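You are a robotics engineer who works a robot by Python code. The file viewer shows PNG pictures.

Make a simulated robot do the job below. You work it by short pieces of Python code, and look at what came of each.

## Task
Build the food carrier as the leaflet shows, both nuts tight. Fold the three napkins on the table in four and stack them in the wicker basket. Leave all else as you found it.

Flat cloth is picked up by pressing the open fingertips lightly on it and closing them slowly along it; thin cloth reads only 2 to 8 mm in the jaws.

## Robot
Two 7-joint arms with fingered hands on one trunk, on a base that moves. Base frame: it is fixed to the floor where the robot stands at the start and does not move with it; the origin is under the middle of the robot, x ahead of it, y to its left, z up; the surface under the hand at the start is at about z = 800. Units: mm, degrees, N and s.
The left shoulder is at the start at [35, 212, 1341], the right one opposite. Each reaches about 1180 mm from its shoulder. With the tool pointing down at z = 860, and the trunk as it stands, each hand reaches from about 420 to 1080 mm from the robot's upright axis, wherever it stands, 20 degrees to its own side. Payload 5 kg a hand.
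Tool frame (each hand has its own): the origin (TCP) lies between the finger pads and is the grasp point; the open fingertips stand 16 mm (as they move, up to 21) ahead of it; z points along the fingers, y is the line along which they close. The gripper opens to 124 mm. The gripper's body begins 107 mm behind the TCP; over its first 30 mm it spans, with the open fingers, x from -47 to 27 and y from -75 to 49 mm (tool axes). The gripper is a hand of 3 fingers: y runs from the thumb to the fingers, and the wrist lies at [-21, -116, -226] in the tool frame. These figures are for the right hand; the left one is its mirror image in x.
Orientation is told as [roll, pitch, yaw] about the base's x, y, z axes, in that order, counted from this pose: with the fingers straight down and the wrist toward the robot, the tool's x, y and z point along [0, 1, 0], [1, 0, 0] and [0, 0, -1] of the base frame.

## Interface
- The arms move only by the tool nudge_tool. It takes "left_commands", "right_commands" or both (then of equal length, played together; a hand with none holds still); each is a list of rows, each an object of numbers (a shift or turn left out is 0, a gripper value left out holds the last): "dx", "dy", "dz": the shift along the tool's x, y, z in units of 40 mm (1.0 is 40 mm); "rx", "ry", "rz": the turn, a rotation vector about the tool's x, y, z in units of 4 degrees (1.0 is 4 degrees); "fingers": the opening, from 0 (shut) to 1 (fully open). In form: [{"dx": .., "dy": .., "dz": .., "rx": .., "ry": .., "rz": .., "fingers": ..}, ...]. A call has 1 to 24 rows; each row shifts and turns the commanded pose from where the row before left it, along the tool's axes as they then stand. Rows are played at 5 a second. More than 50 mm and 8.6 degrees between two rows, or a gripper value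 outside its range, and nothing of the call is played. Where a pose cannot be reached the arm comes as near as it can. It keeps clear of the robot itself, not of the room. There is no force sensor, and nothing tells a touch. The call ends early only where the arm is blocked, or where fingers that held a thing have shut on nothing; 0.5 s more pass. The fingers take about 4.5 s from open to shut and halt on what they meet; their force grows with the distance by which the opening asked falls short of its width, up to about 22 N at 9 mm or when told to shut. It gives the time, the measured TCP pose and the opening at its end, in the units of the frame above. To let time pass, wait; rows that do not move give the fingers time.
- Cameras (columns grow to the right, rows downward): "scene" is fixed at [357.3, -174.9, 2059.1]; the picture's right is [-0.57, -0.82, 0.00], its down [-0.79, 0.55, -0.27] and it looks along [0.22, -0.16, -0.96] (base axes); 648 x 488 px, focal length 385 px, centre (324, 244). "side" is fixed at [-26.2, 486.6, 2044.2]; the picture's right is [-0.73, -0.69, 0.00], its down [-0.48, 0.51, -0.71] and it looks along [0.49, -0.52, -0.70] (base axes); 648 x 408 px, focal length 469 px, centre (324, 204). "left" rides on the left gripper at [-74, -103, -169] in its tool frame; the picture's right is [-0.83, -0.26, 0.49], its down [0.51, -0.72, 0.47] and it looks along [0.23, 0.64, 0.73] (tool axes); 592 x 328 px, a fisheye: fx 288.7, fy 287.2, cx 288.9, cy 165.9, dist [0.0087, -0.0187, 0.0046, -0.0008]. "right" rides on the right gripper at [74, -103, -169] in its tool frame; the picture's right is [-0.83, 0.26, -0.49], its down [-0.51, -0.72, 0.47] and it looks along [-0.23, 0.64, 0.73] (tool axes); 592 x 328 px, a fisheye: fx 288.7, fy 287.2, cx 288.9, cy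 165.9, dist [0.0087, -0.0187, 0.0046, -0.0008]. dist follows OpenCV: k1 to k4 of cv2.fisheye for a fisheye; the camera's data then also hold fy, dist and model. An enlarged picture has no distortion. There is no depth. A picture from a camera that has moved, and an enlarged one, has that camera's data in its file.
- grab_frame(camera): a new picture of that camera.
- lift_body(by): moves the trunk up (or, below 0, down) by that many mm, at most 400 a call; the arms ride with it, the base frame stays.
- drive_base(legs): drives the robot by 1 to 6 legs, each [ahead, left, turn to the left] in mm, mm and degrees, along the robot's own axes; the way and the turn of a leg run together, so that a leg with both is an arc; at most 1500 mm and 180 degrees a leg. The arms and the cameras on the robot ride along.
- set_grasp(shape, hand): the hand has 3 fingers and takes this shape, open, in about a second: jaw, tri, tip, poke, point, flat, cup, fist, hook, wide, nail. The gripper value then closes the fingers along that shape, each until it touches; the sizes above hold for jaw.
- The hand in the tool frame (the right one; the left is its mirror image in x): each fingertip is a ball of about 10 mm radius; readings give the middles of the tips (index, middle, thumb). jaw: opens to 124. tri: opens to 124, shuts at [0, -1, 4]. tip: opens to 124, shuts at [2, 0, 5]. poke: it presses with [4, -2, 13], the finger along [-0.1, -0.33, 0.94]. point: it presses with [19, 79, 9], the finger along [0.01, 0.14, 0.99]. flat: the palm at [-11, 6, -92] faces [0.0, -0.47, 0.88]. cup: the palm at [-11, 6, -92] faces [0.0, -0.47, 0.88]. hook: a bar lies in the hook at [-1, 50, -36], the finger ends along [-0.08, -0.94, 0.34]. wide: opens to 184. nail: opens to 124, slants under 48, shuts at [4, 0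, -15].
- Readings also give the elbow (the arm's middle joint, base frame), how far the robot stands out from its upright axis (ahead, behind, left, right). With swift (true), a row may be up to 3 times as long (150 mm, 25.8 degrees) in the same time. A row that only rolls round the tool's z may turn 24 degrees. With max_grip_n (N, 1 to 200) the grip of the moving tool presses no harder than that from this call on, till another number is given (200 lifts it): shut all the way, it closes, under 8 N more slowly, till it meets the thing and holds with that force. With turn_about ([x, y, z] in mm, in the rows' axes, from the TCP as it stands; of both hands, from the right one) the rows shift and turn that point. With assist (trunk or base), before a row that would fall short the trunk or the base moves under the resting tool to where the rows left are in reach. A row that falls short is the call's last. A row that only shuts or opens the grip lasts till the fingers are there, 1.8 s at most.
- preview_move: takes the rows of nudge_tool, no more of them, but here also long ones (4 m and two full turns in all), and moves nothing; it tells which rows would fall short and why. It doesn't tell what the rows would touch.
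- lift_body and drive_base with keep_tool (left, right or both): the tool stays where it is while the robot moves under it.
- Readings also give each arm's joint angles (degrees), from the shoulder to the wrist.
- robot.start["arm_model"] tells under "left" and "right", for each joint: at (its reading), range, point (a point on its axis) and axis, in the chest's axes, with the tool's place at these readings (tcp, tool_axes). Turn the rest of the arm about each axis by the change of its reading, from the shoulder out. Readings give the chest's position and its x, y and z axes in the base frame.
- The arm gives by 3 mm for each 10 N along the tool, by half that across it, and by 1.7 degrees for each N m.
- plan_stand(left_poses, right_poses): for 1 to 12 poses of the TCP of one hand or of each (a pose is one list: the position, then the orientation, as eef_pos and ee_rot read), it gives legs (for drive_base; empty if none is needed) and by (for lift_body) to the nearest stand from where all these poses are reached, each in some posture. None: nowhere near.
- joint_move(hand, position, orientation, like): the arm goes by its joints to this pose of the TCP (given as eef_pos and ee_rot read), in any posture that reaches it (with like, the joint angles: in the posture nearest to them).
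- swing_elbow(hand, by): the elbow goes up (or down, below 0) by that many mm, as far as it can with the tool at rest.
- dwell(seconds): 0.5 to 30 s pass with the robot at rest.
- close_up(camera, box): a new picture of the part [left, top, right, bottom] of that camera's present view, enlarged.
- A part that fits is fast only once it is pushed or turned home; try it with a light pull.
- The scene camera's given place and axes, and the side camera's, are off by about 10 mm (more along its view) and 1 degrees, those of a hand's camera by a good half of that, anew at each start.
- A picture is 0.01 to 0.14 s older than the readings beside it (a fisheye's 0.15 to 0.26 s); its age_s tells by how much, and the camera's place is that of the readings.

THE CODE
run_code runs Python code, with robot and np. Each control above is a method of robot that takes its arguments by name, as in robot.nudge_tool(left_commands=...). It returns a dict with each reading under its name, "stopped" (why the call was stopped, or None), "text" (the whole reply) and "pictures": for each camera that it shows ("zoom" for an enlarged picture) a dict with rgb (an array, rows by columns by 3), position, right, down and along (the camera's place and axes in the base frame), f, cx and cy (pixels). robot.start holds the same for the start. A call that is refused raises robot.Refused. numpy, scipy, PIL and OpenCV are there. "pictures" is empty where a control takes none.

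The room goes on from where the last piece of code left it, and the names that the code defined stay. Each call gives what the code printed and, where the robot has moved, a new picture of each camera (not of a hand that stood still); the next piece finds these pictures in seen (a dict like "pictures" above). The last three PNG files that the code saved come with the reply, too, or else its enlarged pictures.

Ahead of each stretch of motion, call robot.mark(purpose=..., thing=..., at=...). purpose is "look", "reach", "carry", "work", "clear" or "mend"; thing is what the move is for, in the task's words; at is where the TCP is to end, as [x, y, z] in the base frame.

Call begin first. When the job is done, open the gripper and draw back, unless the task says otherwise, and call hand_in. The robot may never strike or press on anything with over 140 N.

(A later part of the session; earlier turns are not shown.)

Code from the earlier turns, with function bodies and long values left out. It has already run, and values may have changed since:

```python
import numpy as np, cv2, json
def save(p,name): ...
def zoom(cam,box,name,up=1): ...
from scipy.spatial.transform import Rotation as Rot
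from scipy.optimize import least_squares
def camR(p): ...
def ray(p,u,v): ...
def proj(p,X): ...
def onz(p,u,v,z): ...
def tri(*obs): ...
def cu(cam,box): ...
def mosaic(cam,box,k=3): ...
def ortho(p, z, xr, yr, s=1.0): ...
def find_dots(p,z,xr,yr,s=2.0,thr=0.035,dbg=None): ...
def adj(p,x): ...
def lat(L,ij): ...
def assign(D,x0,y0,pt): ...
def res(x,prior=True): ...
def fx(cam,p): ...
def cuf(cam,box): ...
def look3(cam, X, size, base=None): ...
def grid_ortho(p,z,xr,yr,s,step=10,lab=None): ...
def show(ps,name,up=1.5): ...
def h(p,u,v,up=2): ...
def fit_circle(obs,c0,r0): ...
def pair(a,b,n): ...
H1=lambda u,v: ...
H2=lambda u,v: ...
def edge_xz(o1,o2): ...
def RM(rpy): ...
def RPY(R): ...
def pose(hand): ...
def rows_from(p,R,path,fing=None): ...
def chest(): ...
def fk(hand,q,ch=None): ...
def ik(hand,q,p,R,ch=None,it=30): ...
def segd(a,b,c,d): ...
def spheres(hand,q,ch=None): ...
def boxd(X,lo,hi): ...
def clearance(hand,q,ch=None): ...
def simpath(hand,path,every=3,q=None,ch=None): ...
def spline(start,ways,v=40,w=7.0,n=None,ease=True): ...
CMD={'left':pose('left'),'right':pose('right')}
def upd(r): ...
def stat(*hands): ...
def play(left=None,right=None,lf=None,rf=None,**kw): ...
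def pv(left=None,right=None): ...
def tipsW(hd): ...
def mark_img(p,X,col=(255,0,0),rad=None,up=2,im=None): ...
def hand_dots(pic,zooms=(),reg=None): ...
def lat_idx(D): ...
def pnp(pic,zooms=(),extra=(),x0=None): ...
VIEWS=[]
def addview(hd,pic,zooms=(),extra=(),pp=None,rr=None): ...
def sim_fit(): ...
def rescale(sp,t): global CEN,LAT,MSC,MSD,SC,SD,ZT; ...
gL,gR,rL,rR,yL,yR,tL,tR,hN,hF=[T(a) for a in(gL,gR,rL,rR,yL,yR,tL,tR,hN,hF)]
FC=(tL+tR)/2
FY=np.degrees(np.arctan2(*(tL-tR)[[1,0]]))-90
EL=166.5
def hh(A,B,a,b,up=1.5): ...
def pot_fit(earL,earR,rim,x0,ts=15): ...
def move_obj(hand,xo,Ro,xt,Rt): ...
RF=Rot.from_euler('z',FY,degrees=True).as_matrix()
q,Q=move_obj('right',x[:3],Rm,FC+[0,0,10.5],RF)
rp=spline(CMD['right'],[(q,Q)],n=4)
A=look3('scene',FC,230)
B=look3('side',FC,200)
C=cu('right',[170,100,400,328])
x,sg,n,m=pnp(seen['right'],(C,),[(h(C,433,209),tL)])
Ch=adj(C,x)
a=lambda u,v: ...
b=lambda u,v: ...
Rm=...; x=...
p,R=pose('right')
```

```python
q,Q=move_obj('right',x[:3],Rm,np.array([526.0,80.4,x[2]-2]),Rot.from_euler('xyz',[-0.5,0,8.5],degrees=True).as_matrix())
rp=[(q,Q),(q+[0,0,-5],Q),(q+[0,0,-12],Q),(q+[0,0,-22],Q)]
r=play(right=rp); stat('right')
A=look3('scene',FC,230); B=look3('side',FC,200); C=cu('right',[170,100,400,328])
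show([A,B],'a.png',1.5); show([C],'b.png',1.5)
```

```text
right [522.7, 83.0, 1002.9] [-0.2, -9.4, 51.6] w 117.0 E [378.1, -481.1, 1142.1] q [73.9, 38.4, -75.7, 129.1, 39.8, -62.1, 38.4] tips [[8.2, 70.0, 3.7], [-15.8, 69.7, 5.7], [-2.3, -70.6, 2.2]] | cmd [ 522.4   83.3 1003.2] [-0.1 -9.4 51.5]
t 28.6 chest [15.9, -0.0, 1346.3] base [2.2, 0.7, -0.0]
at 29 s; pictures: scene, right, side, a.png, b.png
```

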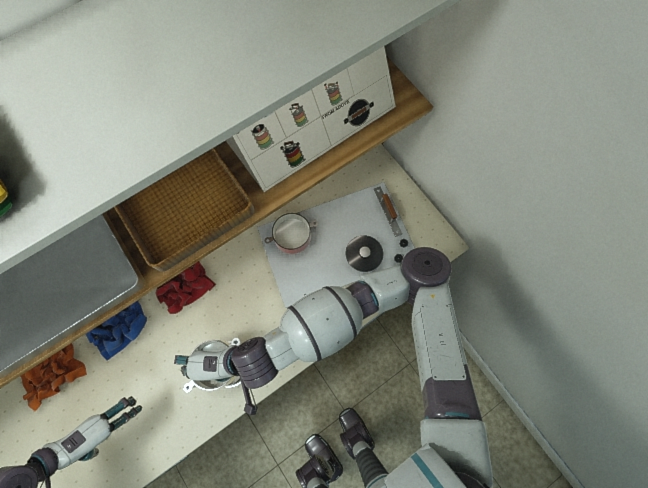

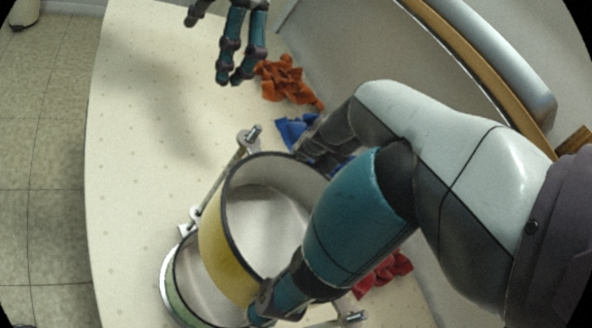

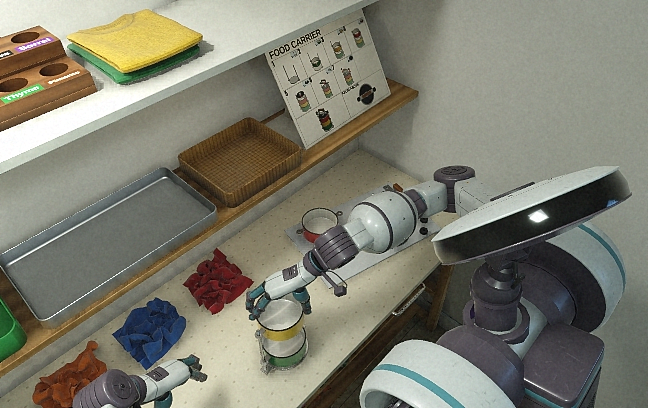

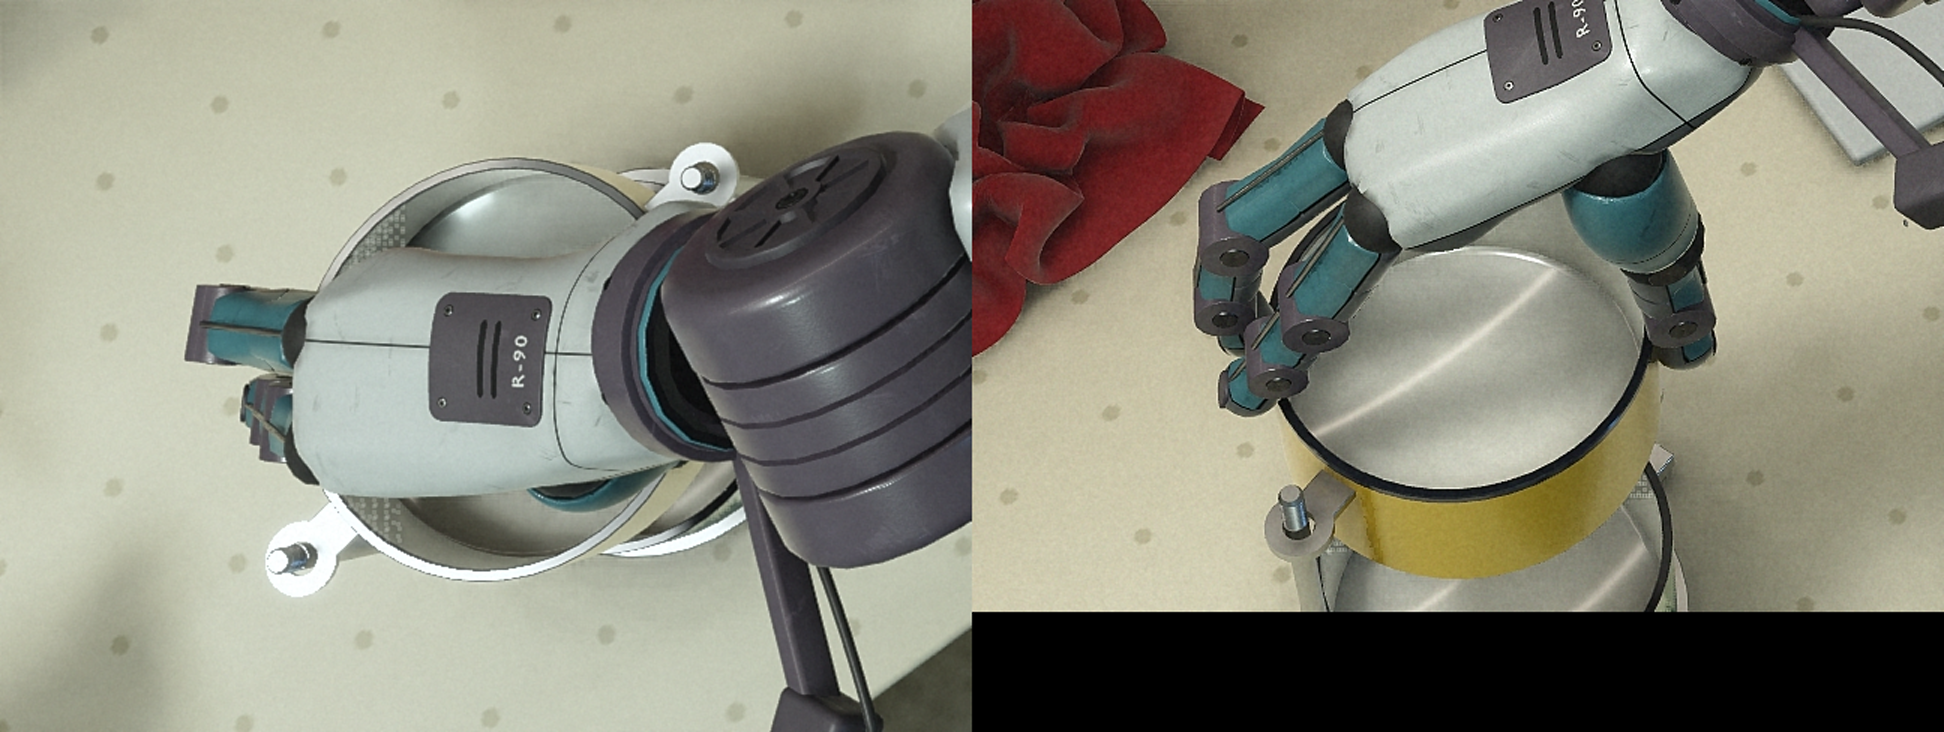

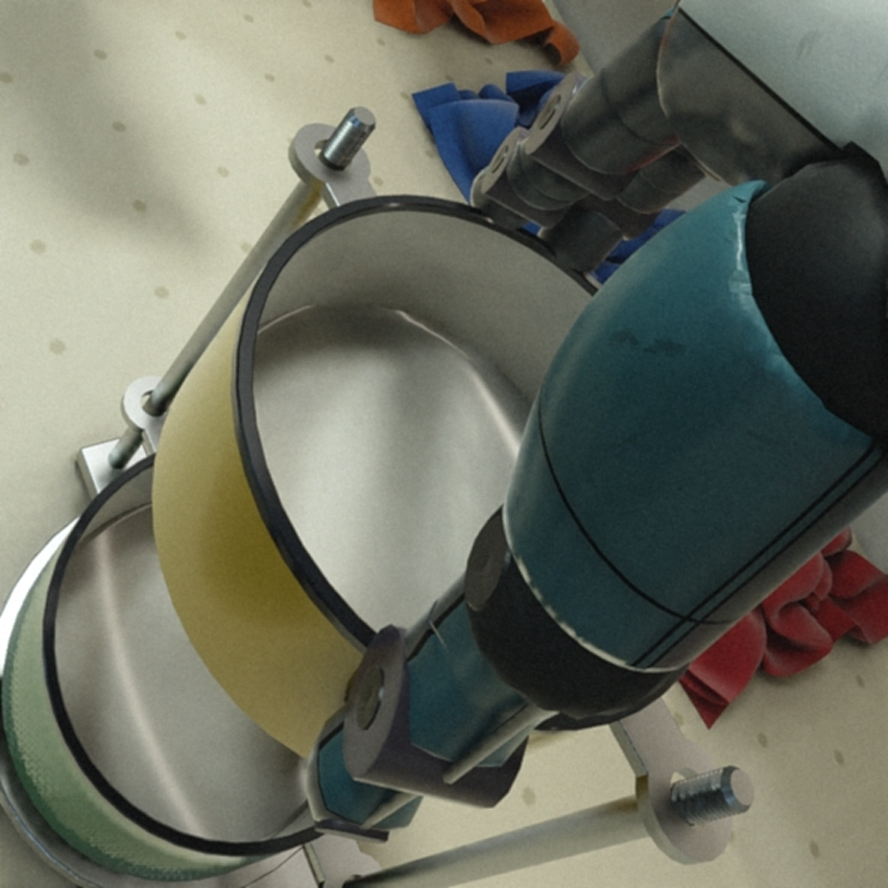

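```python
p,R=CMD['right']
rp=spline(CMD['right'],[(p+[-0.2,0,-72],R)],v=20)+[(p+[-0.2,0,-79],R),(p+[-0.2,0,-84],R)]
simpath('right',rp,3)
r=play(right=rp); stat('right')
A=look3('scene',[526,81,920],260); B=look3('side',[526,81,900],260); C=cu('right',[150,60,420,328])
show([A,B],'a.png',1.5); show([C],'b.png',1.5)
```

```text
0 [522.  83. 994.] err 0 q [ 73.  38. -76. 129.  39. -62.  38.] E [ 376. -481. 1137.] [(68, 'rodR', 'hand'), (88, 'rodL', 'hand')]
3 [522.  83. 940.] err 0 q [ 69.  38. -78. 126.  34. -58.  38.] E [ 359. -481. 1111.] [(21, 'rodR', 'hand'), (55, 'rodL', 'hand')]
6 [522.  83. 919.] err 0 q [ 67.  38. -79. 125.  32. -56.  38.] E [ 353. -481. 1102.] [(6, 'rodR', 'hand'), (48, 'rodL', 'hand')]
right [522.6, 83.9, 919.2] [-0.2, -9.4, 51.6] w 116.3 E [353.8, -480.0, 1103.1] q [67.7, 38.3, -79.3, 124.6, 31.9, -56.0, 37.5] tips [[8.2, 70.0, 3.7], [-15.8, 69.7, 5.7], [-1.6, -72.3, 2.2]] | cmd [522.2  83.3 919.2] [-0.1 -9.4 51.5]
t 30.5 chest [16.1, 0.1, 1346.1] base [2.2, 0.7, -0.0]
at 30 s; pictures: scene, right, side, a.png, b.png
```

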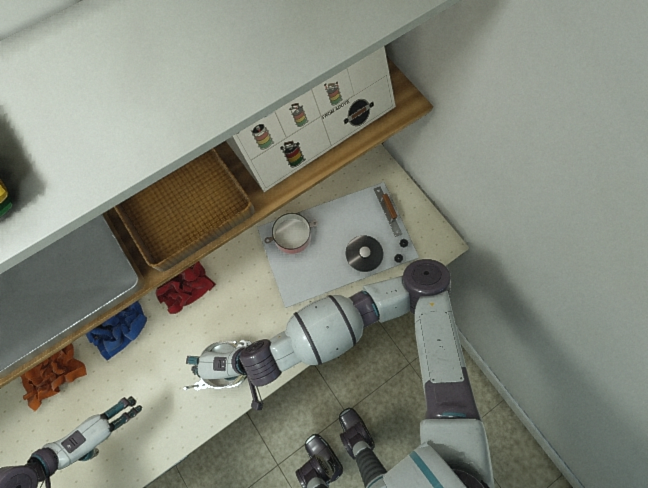

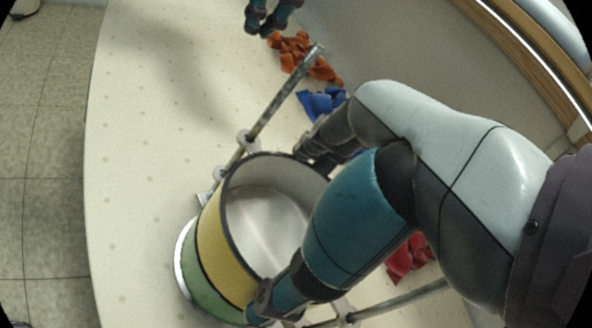

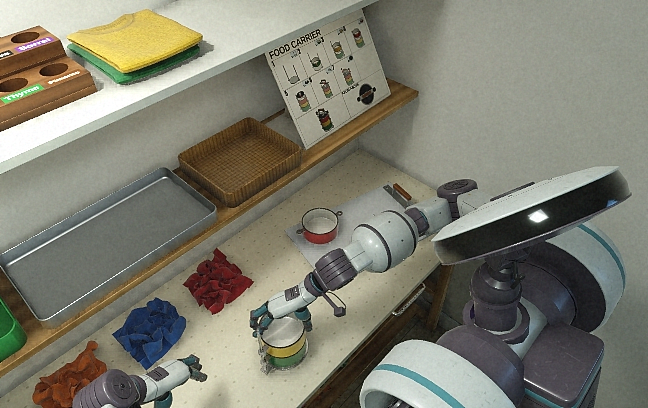

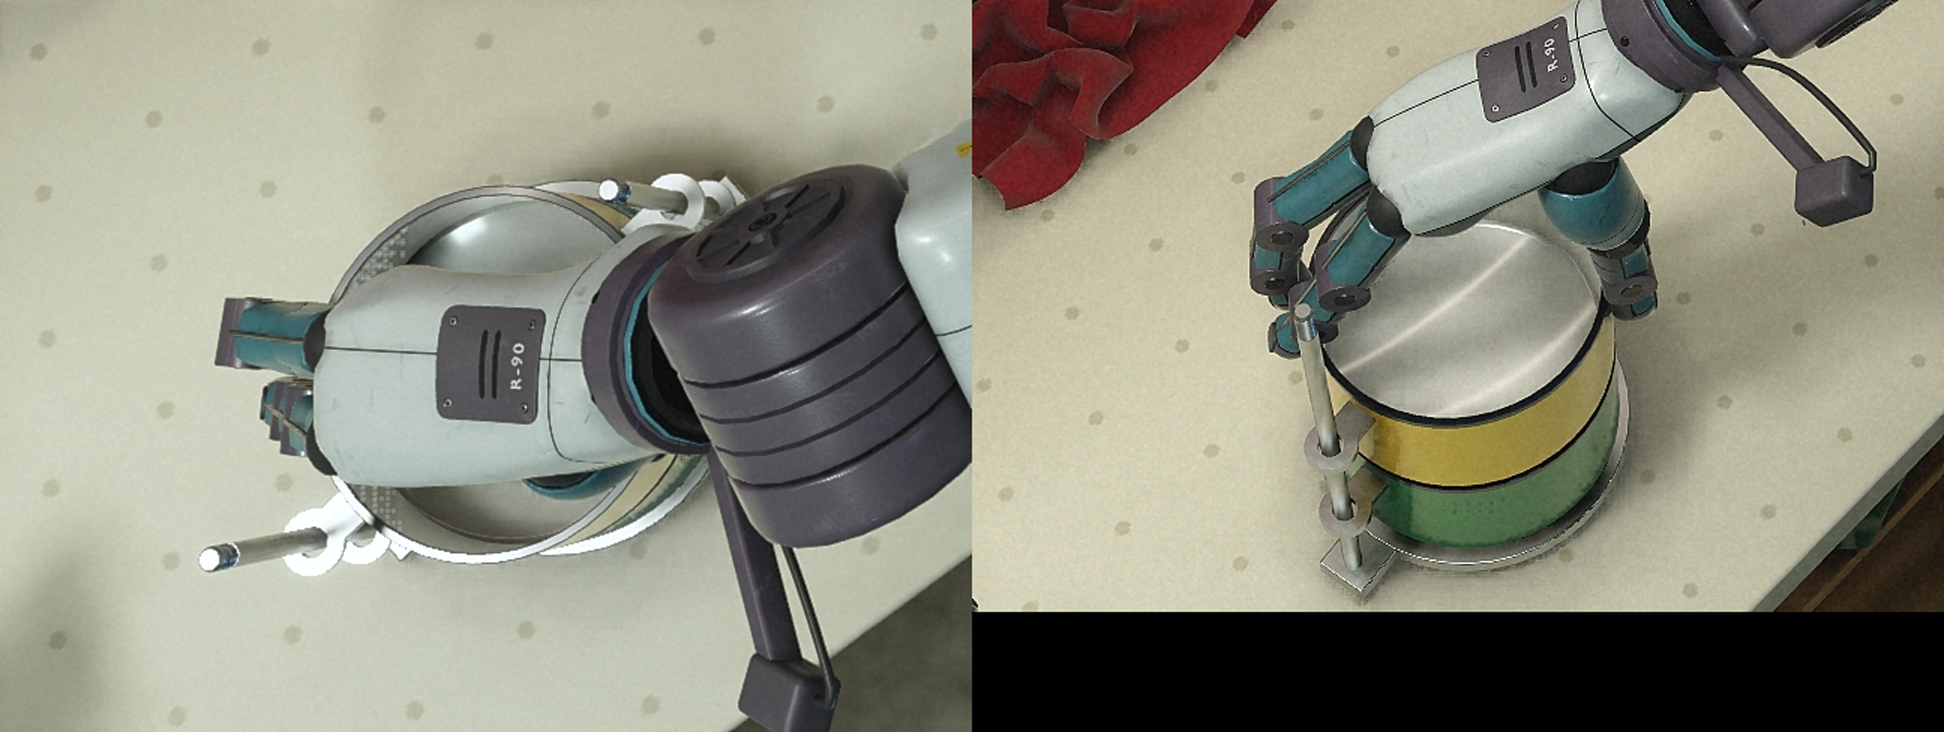

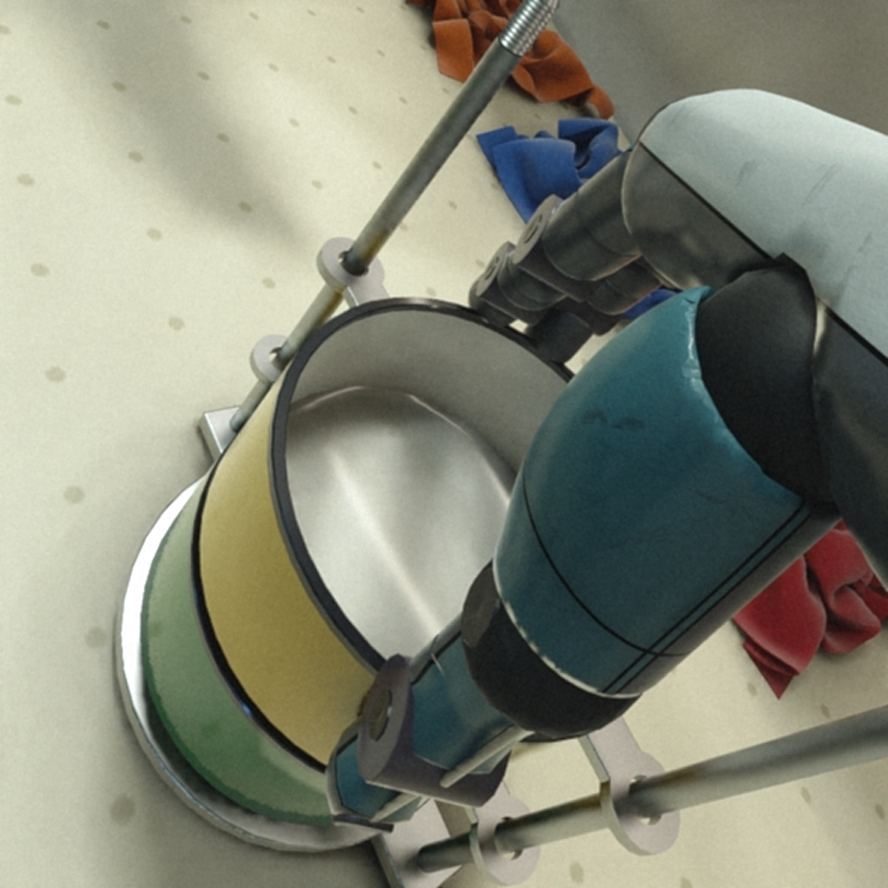

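```python
print('yellow L ear',hh(A,B,(309,541),(1329,445)),'green L ear',hh(A,B,(364,534),(1345,507)))
print('rodL',hh(A,B,(210,558),(1303,312)),onz(*h(A,609,189,1.5),tR[2]))
x,sg,n,m=pnp(seen['right'],(C,)); Ch=adj(C,x)
print('yellow R ear',tri(h(A,676,200,1.5),h(Ch,643,797,1.5)))
```

```text
yellow L ear (array([512.5 , 164.16, 911.71]), [0.0, 0.0]) green L ear (array([510.33, 162.54, 858.96]), [0.9, 0.9])
rodL (array([ 514.1 ,  163.22, 1011.81]), [0.3, 0.3]) [ 538.03   -2.16 1012.94]
yellow R ear (array([537.31,  -2.12, 912.43]), [1.0, 1.0])
at 30 s; pictures: none, as the robot has not moved
```

```python
robot.mark(purpose='clear',thing='yellow pot',at=[522,83,1030])
p,R=CMD['right']
RC=(rL+rR)/2; Rr=RM([0,0,-14.56]); gr=np.array([RC[0],RC[1],853.])+Rr@np.array([2,1,0])
rp=spline(CMD['right'],[(p+[0,0,90],R),(p+[6,-35,125],[0,-4,40]),([610,-160,1000],[0,0,10]),(gr+[-40,20,75],[0,0,-12]),(gr+[0,0,35],Rr)])
rp+=[(gr+[0,0,18],Rr),(gr+[0,0,6],Rr),(gr,Rr)]
simpath('right',rp,2)
if pv(right=rp):
    r=play(right=[(p,R)],rf=[0.82])
    robot.mark(purpose='reach',thing='red pot',at=[float(a) for a in gr])
    r=play(right=rp); stat('right')
    A=look3('scene',RC,260); B=look3('side',RC,230)
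    show([A,B],'a.png',1.5)
    F1=look3('scene',[526,81,960],230); F2=look3('side',[526,81,930],230)
    show([mark_img(F1,np.vstack([tL,tR]),rad=6,up=1.5),mark_img(F2,np.vstack([tL,tR]),rad=6,up=1.5)],'b.png',1)
```

```text
0 [522.  83. 938.] err 0 q [ 69.  38. -79. 126.  34. -57.  38.] E [ 359. -482. 1111.] [(19, 'rodR', 'hand'), (54, 'rodL', 'hand')]
2 [ 522.   83. 1012.] err 0 q [ 75.  38. -75. 130.  40. -64.  40.] E [ 383. -479. 1146.] [(85, 'rodR', 'hand'), (101, 'rodL', 'hand')]
4 [ 530.   42. 1044.] err 0 q [ 78.  39. -72. 132.  43. -76.  49.] E [ 389. -487. 1168.] [(107, 'rodR', 'hand'), (145, 'shelf', 'hand')]
6 [ 552.  -29. 1034.] err 0 q [ 76.  46. -70. 132.  42. -77.  54.] E [ 352. -532. 1176.] [(98, 'rodR', 'hand'), (122, 'shelf', 'hand')]
8 [ 580.  -98. 1018.] err 0 q [ 74.  52. -69. 130.  42. -76.  56.] E [ 316. -569. 1186.] [(95, 'shelf', 'hand'), (116, 'basket', 'hand')]
10 [ 612. -163.  999.] err 0 q [ 73.  56. -68. 126.  41. -75.  59.] E [ 289. -591. 1193.] [(68, 'shelf', 'hand'), (93, 'basket', 'hand')]
12 [ 651. -224.  976.] err 0 q [ 71.  59. -67. 120.  39. -73.  61.] E [ 272. -603. 1195.] [(48, 'shelf', 'hand'), (77, 'basket', 'hand')]
14 [ 697. -275.  945.] err 0 q [ 70.  58. -67. 112.  37. -71.  64.] E [ 272. -600. 1188.] [(54, 'shelf', 'hand'), (90, 'basket', 'hand')]
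16 [ 748. -309.  901.] err 0 q [ 69.  54. -67. 102.  35. -68.  65.] E [ 289. -582. 1170.] [(33, 'shelf', 'fore'), (73, 'basket', 'fore')]
18 [ 760. -314.  871.] err 0 q [ 68.  53. -68.  98.  34. -65.  65.] E [ 294. -572. 1157.] [(35, 'shelf', 'fore'), (79, 'basket', 'fore')]
20 [ 760. -314.  853.] err 0 q [ 67.  52. -68.  96.  32. -64.  66.] E [ 293. -569. 1151.] [(47, 'shelf', 'fore'), (90, 'basket', 'fore')]
every row is in reach
right fingertips at the last pose, as now bent (base frame): [[830.0, -324.0, 849.0], [824.0, -347.0, 847.0], [690.0, -297.0, 851.0]]
right [760.2, -313.7, 853.2] [-0.1, 0.1, -14.5] w 151.6 E [295.1, -569.0, 1152.1] q [67.2, 52.1, -69.1, 96.2, 32.7, -63.9, 66.0] tips [[9.5, 83.4, -3.1], [-15.4, 84.6, -4.1], [0.5, -85.8, -6.1]] | cmd [ 760.  -313.9  853. ] [  0.    0.  -14.6]
t 37.1 chest [15.9, -0.0, 1346.0] base [2.2, 0.7, -0.0]
at 37 s; pictures: scene, right, side, a.png, b.png
```

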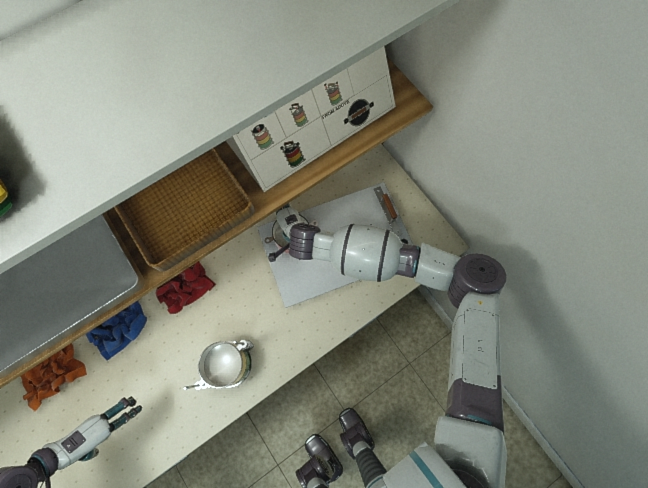

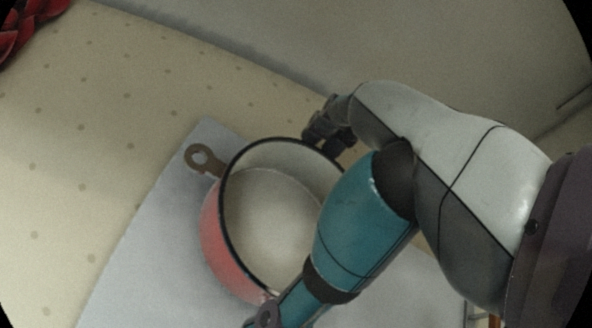

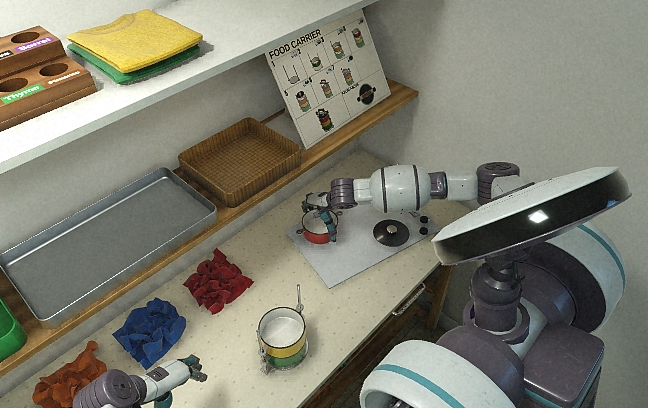

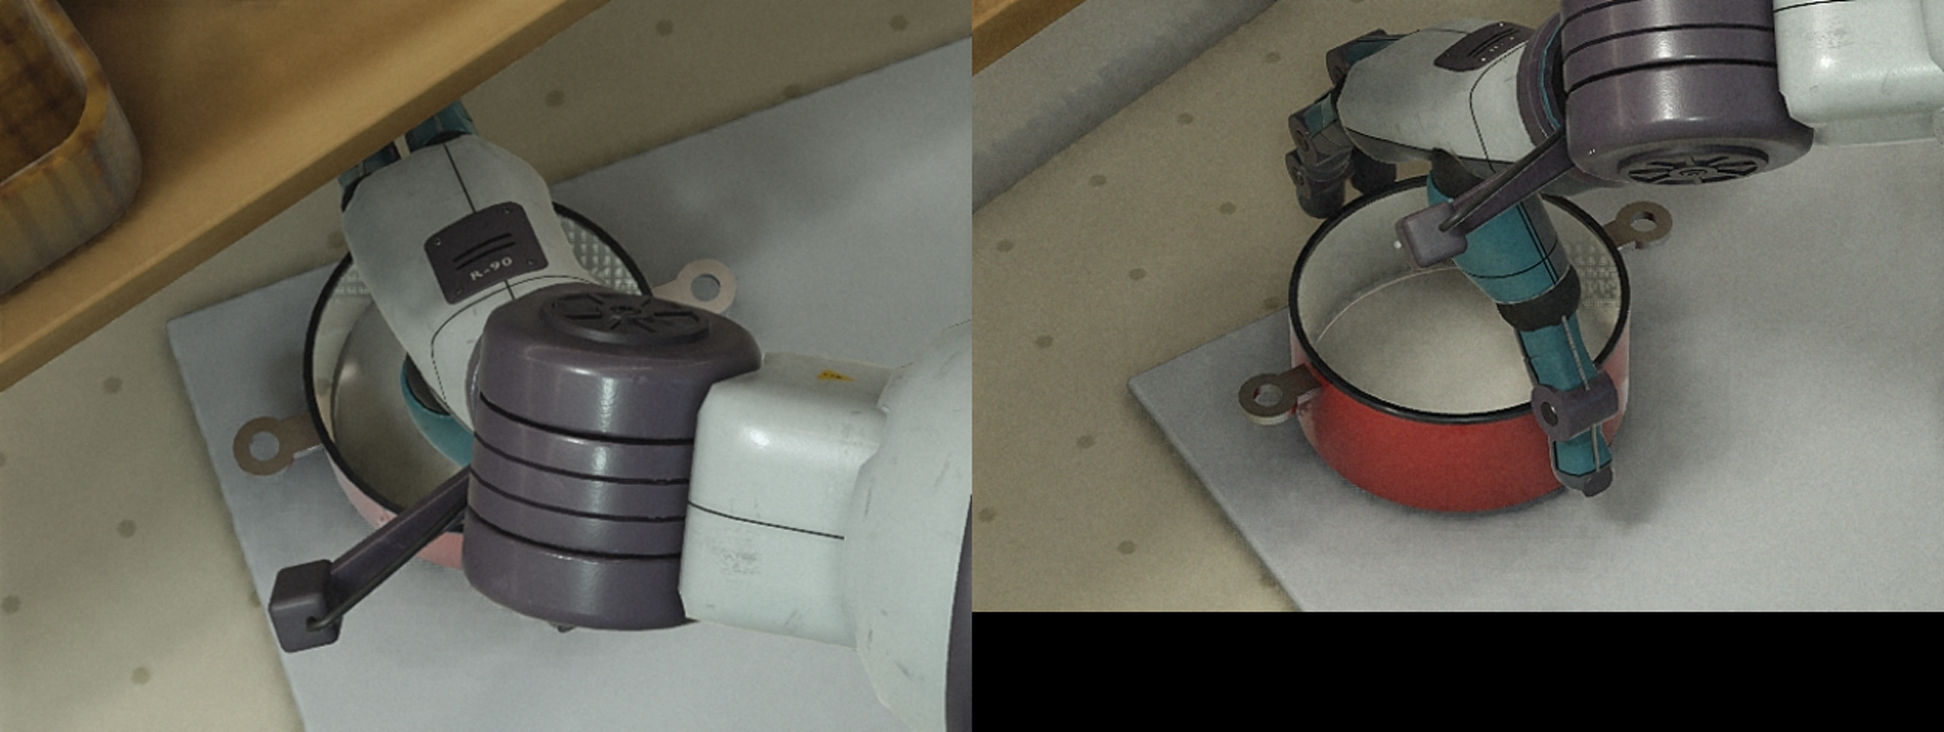

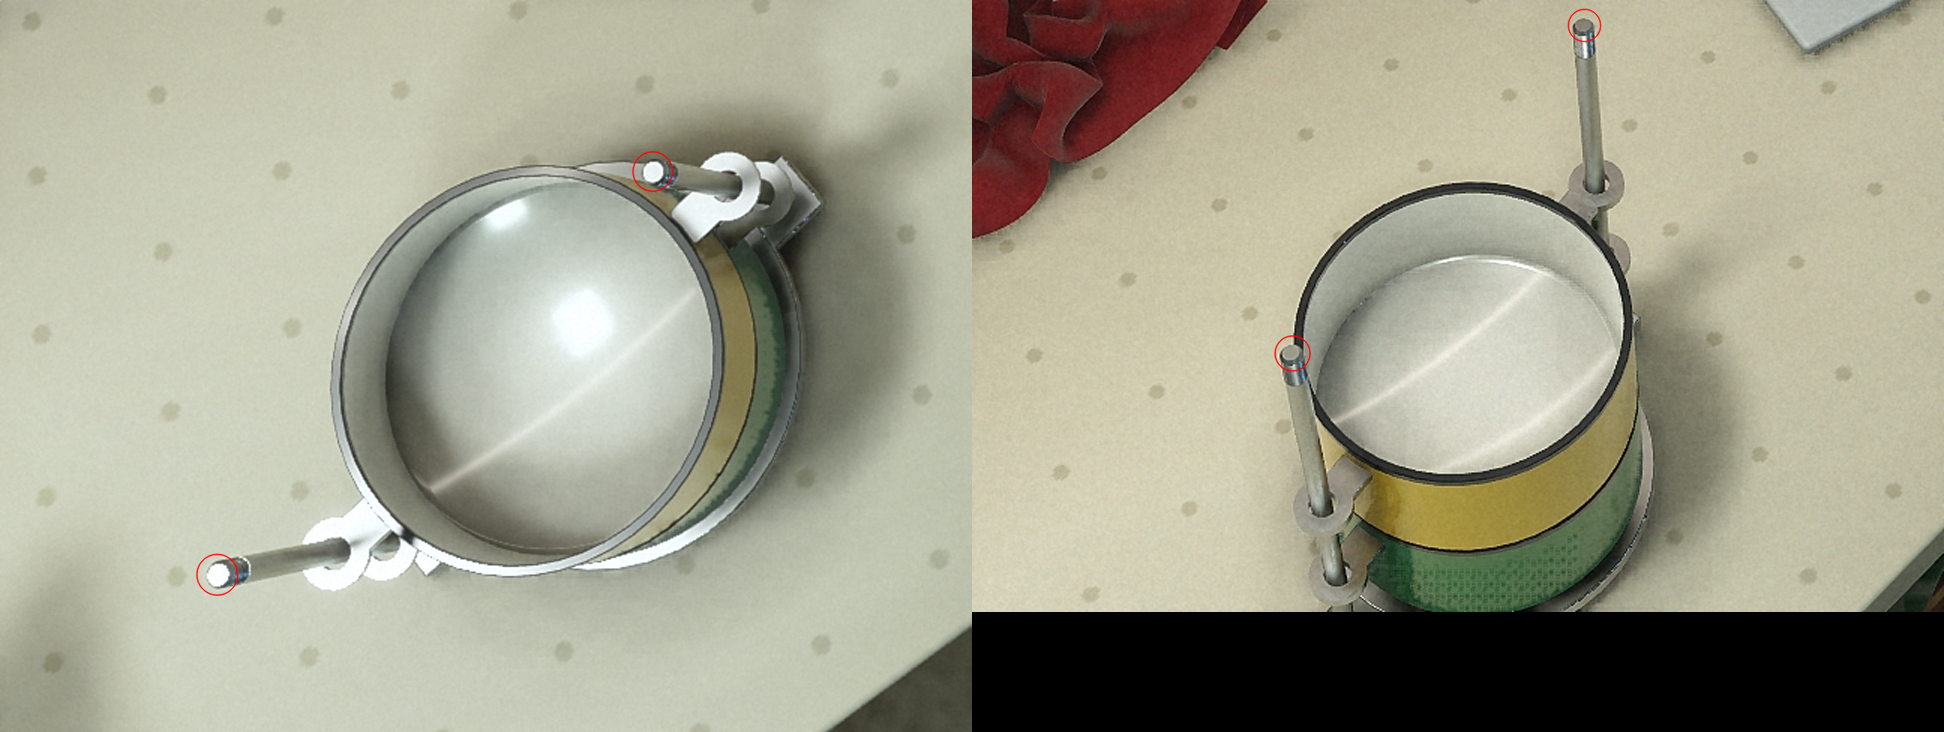

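```python
print('yellow ears',hh(F1,F2,(334,553),(1322,508)),hh(F1,F2,(729,187),(1596,186)))
print('rods',hh(F1,F2,(218,575),(1291,353)),hh(F1,F2,(653,172),(1584,26)))
addview('right',seen['right']); print(VIEWS[-1]['Rt'].T@(VIEWS[-1]['pos']-VIEWS[-1]['told']),VIEWS[-1]['sg'])
p,R=CMD['right']
r=play(right=[(p,R)],rf=[0.55],max_grip_n=15); stat('right')
A=look3('scene',RC,260); B=look3('side',RC,230)
show([mark_img(A,np.vstack([rL,rR]),rad=5,up=1.5),mark_img(B,np.vstack([rL,rR]),rad=5,up=1.5)],'a.png',1)
```

```text
yellow ears (array([512.38, 163.65, 906.64]), [0.2, 0.2]) (array([536.69,  -1.81, 906.4 ]), [0.5, 0.5])
rods (array([ 513.68,  163.33, 1013.19]), [0.4, 0.4]) (array([ 538.06,   -1.66, 1012.49]), [0.1, 0.1])
[-1.36 -3.85 -2.04] [0.85 0.87 1.02 0.14 0.24 0.11]
right [759.8, -313.2, 854.6] [-0.1, 0.1, -14.5] w 123.8 E [295.0, -568.8, 1153.0] q [67.2, 52.1, -69.1, 96.3, 32.8, -64.0, 66.1] tips [[8.9, 75.2, 1.7], [-14.8, 69.2, 5.2], [-1.1, -76.4, 1.2]] | cmd [ 760.  -313.9  853. ] [  0.    0.  -14.6]
t 38.6 chest [15.5, 0.3, 1346.1] base [2.2, 0.7, -0.0]
at 39 s; pictures: scene, right, side, a.png
```

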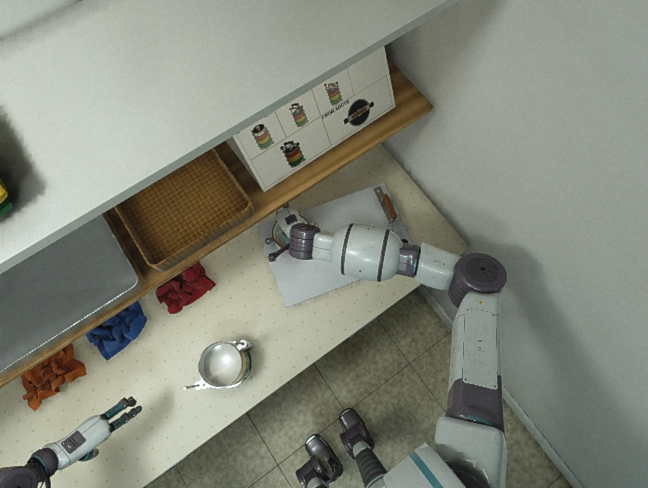

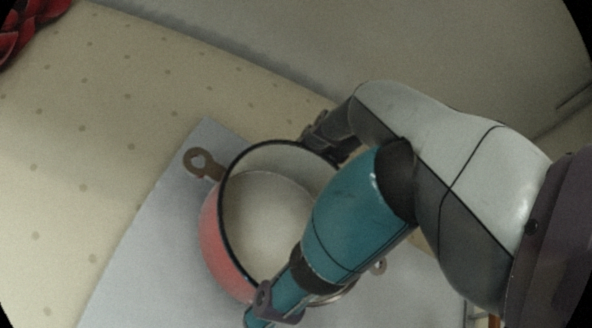

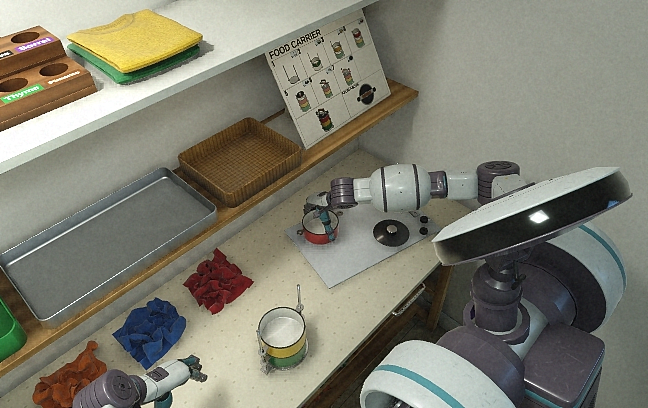

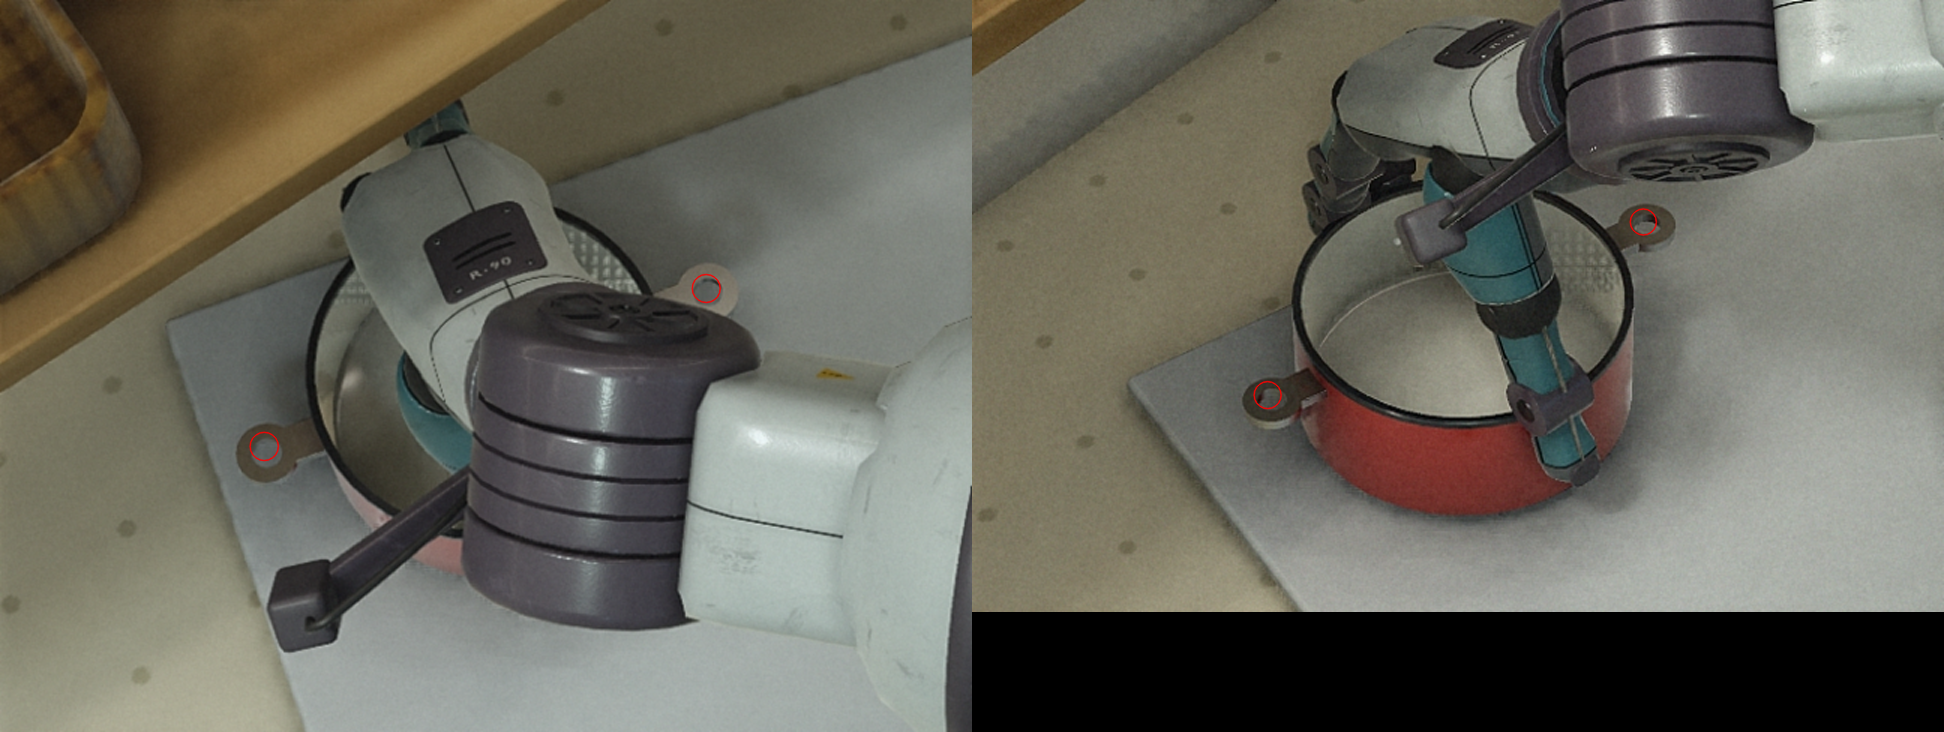

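```python
Rr2=RM([0,0,FY-0.3]); tgt=FC+[0,0,20]-Rr2@np.array([-2.3,-2.7,2])
robot.mark(purpose='carry',thing='red pot onto the rods',at=[float(tgt[0]),float(tgt[1]),960])
p,R=CMD['right']
rp=[(p+[0,0,8],R)]+spline((p+[0,0,8],R),[(p+[-14,5,40],R),([660,-250,965],[0,0,-10]),([580,-150,1060],[0,0,-3]),([540,0,1088],[0,0,5]),([tgt[0],tgt[1],1070],Rr2),(tgt,Rr2)],v=36)
simpath('right',rp,3)
if pv(right=rp):
    r=play(right=rp); stat('right')
    A=look3('scene',FC,230); B=look3('side',FC,200); C=cu('right',[160,90,410,328])
    show([A],'a.png',2); show([B],'b.png',2); show([C],'c.png',1.5)
```

```text
0 [ 760. -314.  861.] err 0 q [ 68.  52. -69.  97.  33. -64.  66.] E [ 294. -570. 1156.] [(41, 'shelf', 'fore'), (85, 'basket', 'fore')]
3 [ 710. -289.  927.] err 0 q [ 69.  57. -68. 109.  35. -71.  68.] E [ 277. -594. 1181.] [(56, 'shelf', 'hand'), (92, 'basket', 'fore')]
6 [ 641. -232.  986.] err 0 q [ 71.  58. -67. 123.  37. -80.  71.] E [ 273. -602. 1196.] [(51, 'shelf', 'hand'), (79, 'basket', 'hand')]
9 [ 589. -167. 1051.] err 0 q [ 76.  55. -66. 132.  41. -90.  73.] E [ 304. -584. 1204.] [(85, 'shelf', 'hand'), (102, 'basket', 'hand')]
12 [ 555.  -71. 1081.] err 0 q [ 79.  44. -67. 135.  42. -99.  76.] E [ 373. -518. 1192.] [(119, 'shelf', 'hand'), (135, 'basket', 'hand')]
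15 [ 535.   34. 1086.] err 0 q [  82.   30.  -71.  132.   40. -105.   79.] E [ 434. -422. 1179.] [(138, 'shelf', 'hand'), (146, 'rodR', 'hand')]
18 [ 528.   83. 1035.] err 0 q [  79.   25.  -76.  128.   34. -102.   80.] E [ 441. -383. 1151.] [(112, 'rodR', 'hand'), (119, 'rodL', 'hand')]
every row is in reach
right fingertips at the last pose, as now bent (base frame): [[602.0, 103.0, 1033.0], [599.0, 79.0, 1030.0], [454.0, 73.0, 1034.0]]
right [528.9, 83.3, 1034.2] [0.1, -0.1, 8.3] w 124.8 E [441.0, -383.1, 1149.1] q [79.1, 25.0, -76.2, 128.2, 34.0, -102.3, 79.9] tips [[9.7, 75.7, 3.1], [-14.8, 69.2, 5.2], [-1.2, -75.9, 1.0]] | cmd [ 528.3   83.4 1035.1] [0.  0.  8.2]
t 42.8 chest [16.1, -0.4, 1346.0] base [2.2, 0.6, -0.0]
at 43 s; pictures: scene, right, side, a.png, b.png, c.png
```

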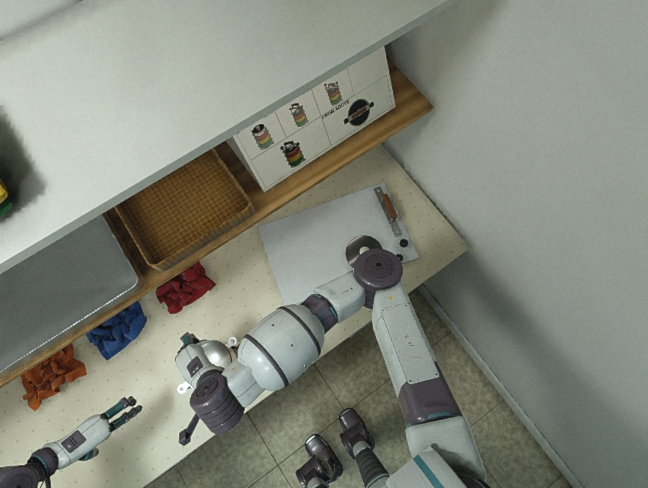

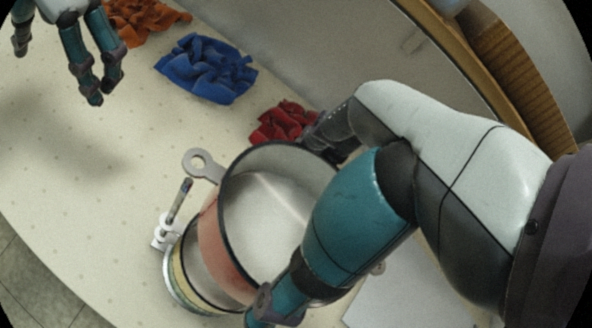

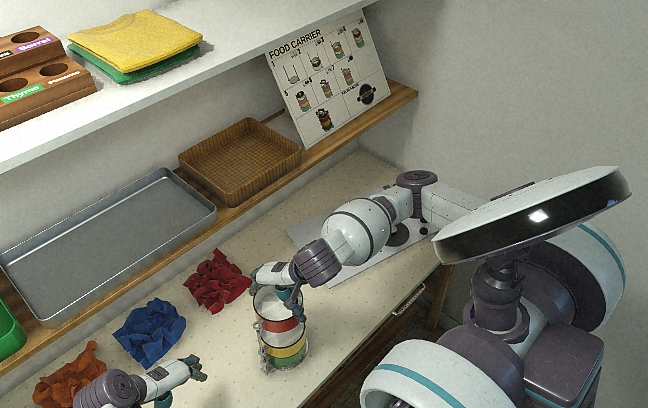

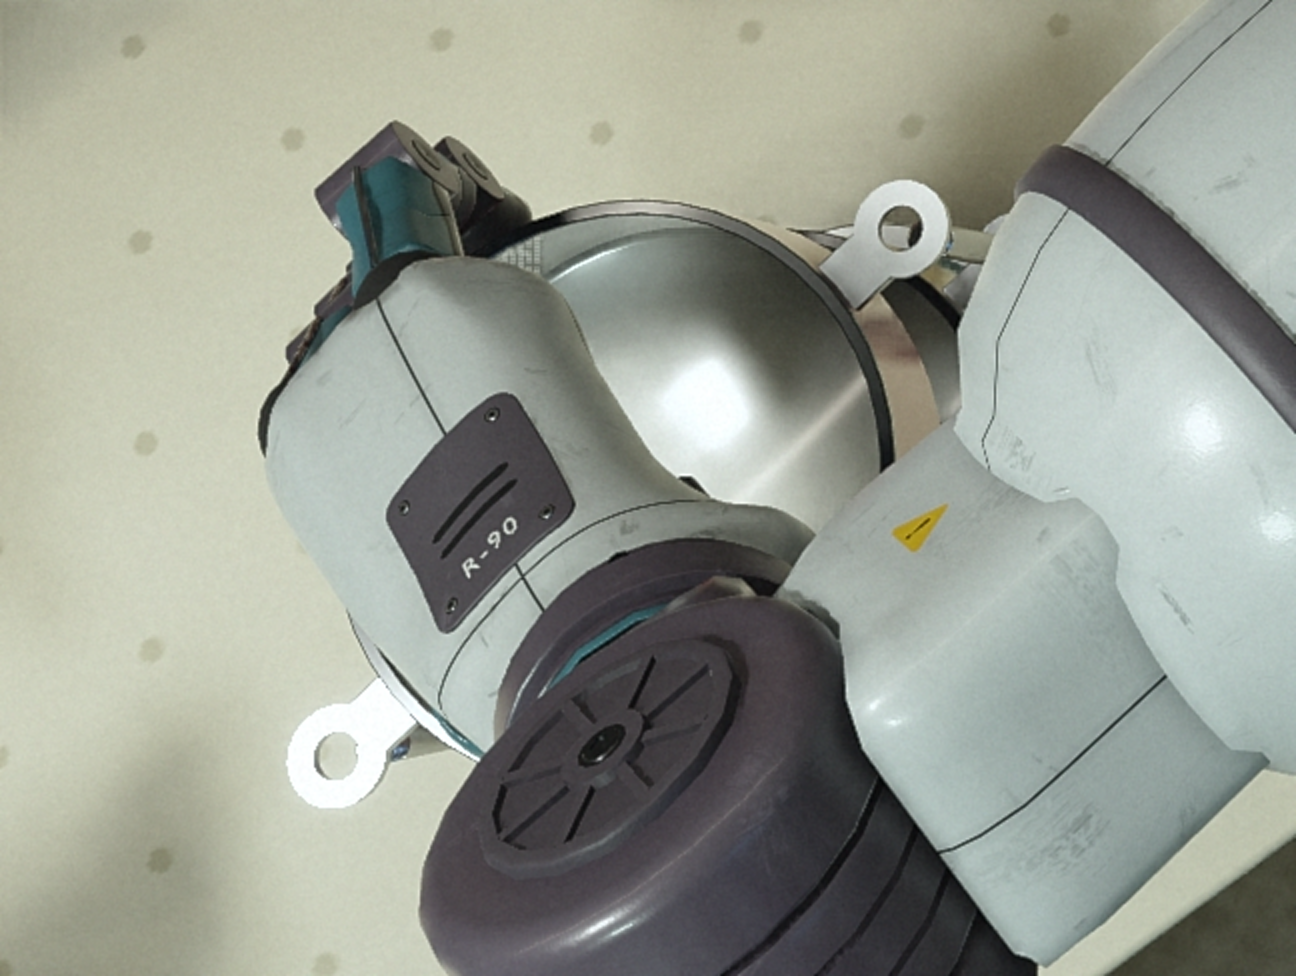

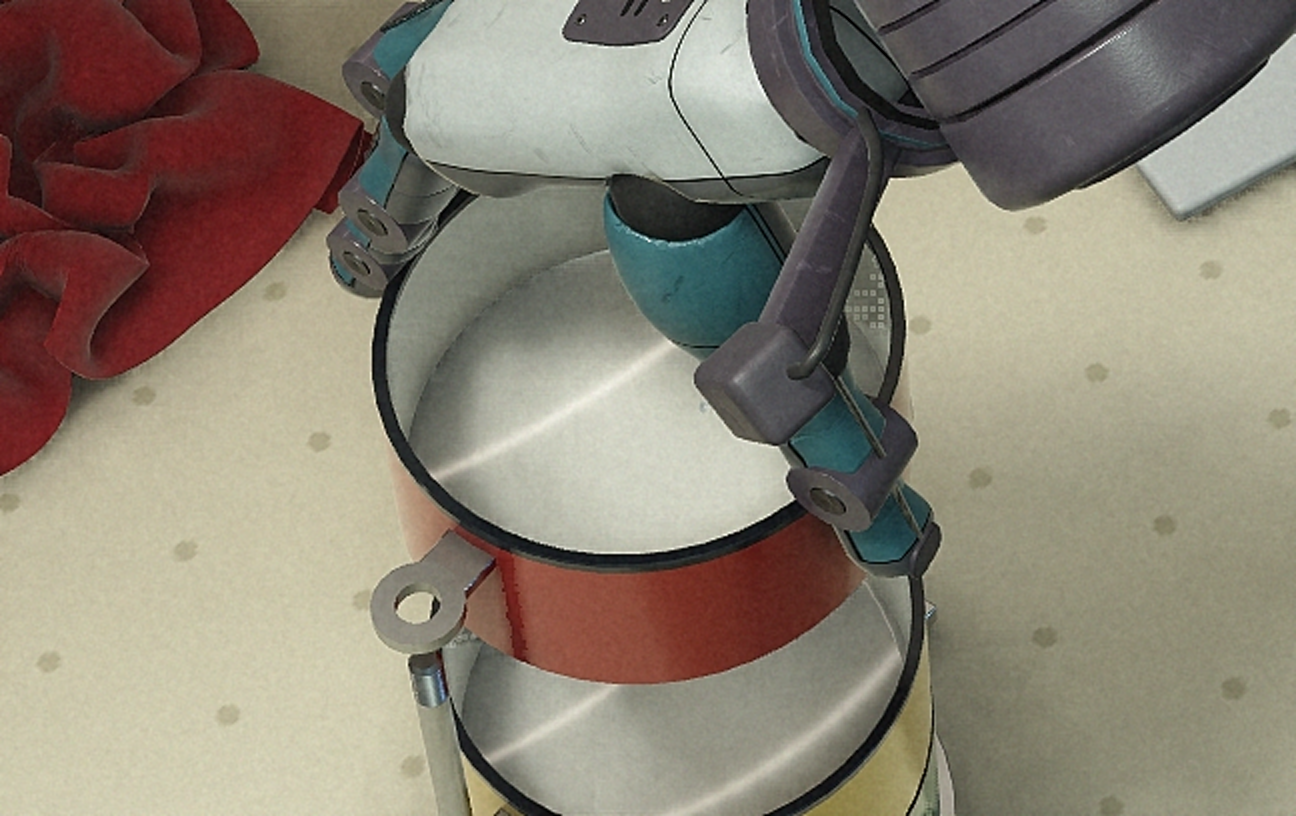

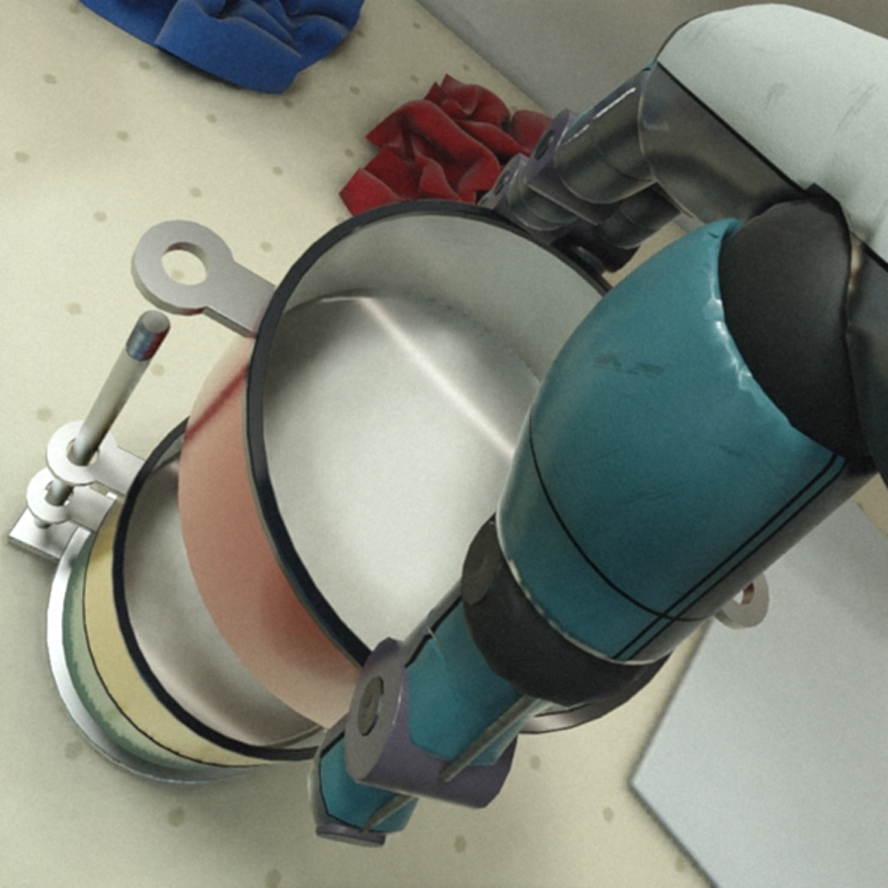

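```python
x,sg,n,m=pnp(seen['right'],(C,),[(h(C,153,323,1.5),tL)]); Ch=adj(C,x)
x,Rm=pot_fit([h(A,339,756),h(B,417,603),h(Ch,185,263,1.5)],[h(A,901,227)],
 [h(A,640,207),h(A,886,440),h(A,780,253),h(B,381,350),h(B,630,562),h(B,897,330),h(B,450,505),h(Ch,430,207,1.5),h(Ch,255,420,1.5),h(Ch,300,580,1.5)],[526,81,1033,8.4])
q,Q=move_obj('right',x[:3],Rm,np.array([FC[0],FC[1],1021.5]),RF); print(q,RPY(Q),CMD['right'][0])
```

```text
fit [ 527.05   80.53 1036.33    8.95    2.46   -1.51    8.39   62.3 ] res 6.8 sg [0.26 0.21 1.13 0.19 0.82 0.8 ]
ear-rod L [ 0.29 -0.58 26.56] R [ 1.83  0.13 19.82]
[ 527.27   83.57 1020.15] [-2.48  1.48  7.59] [ 528.34   83.41 1035.14]
at 43 s; pictures: none, as the robot has not moved
```

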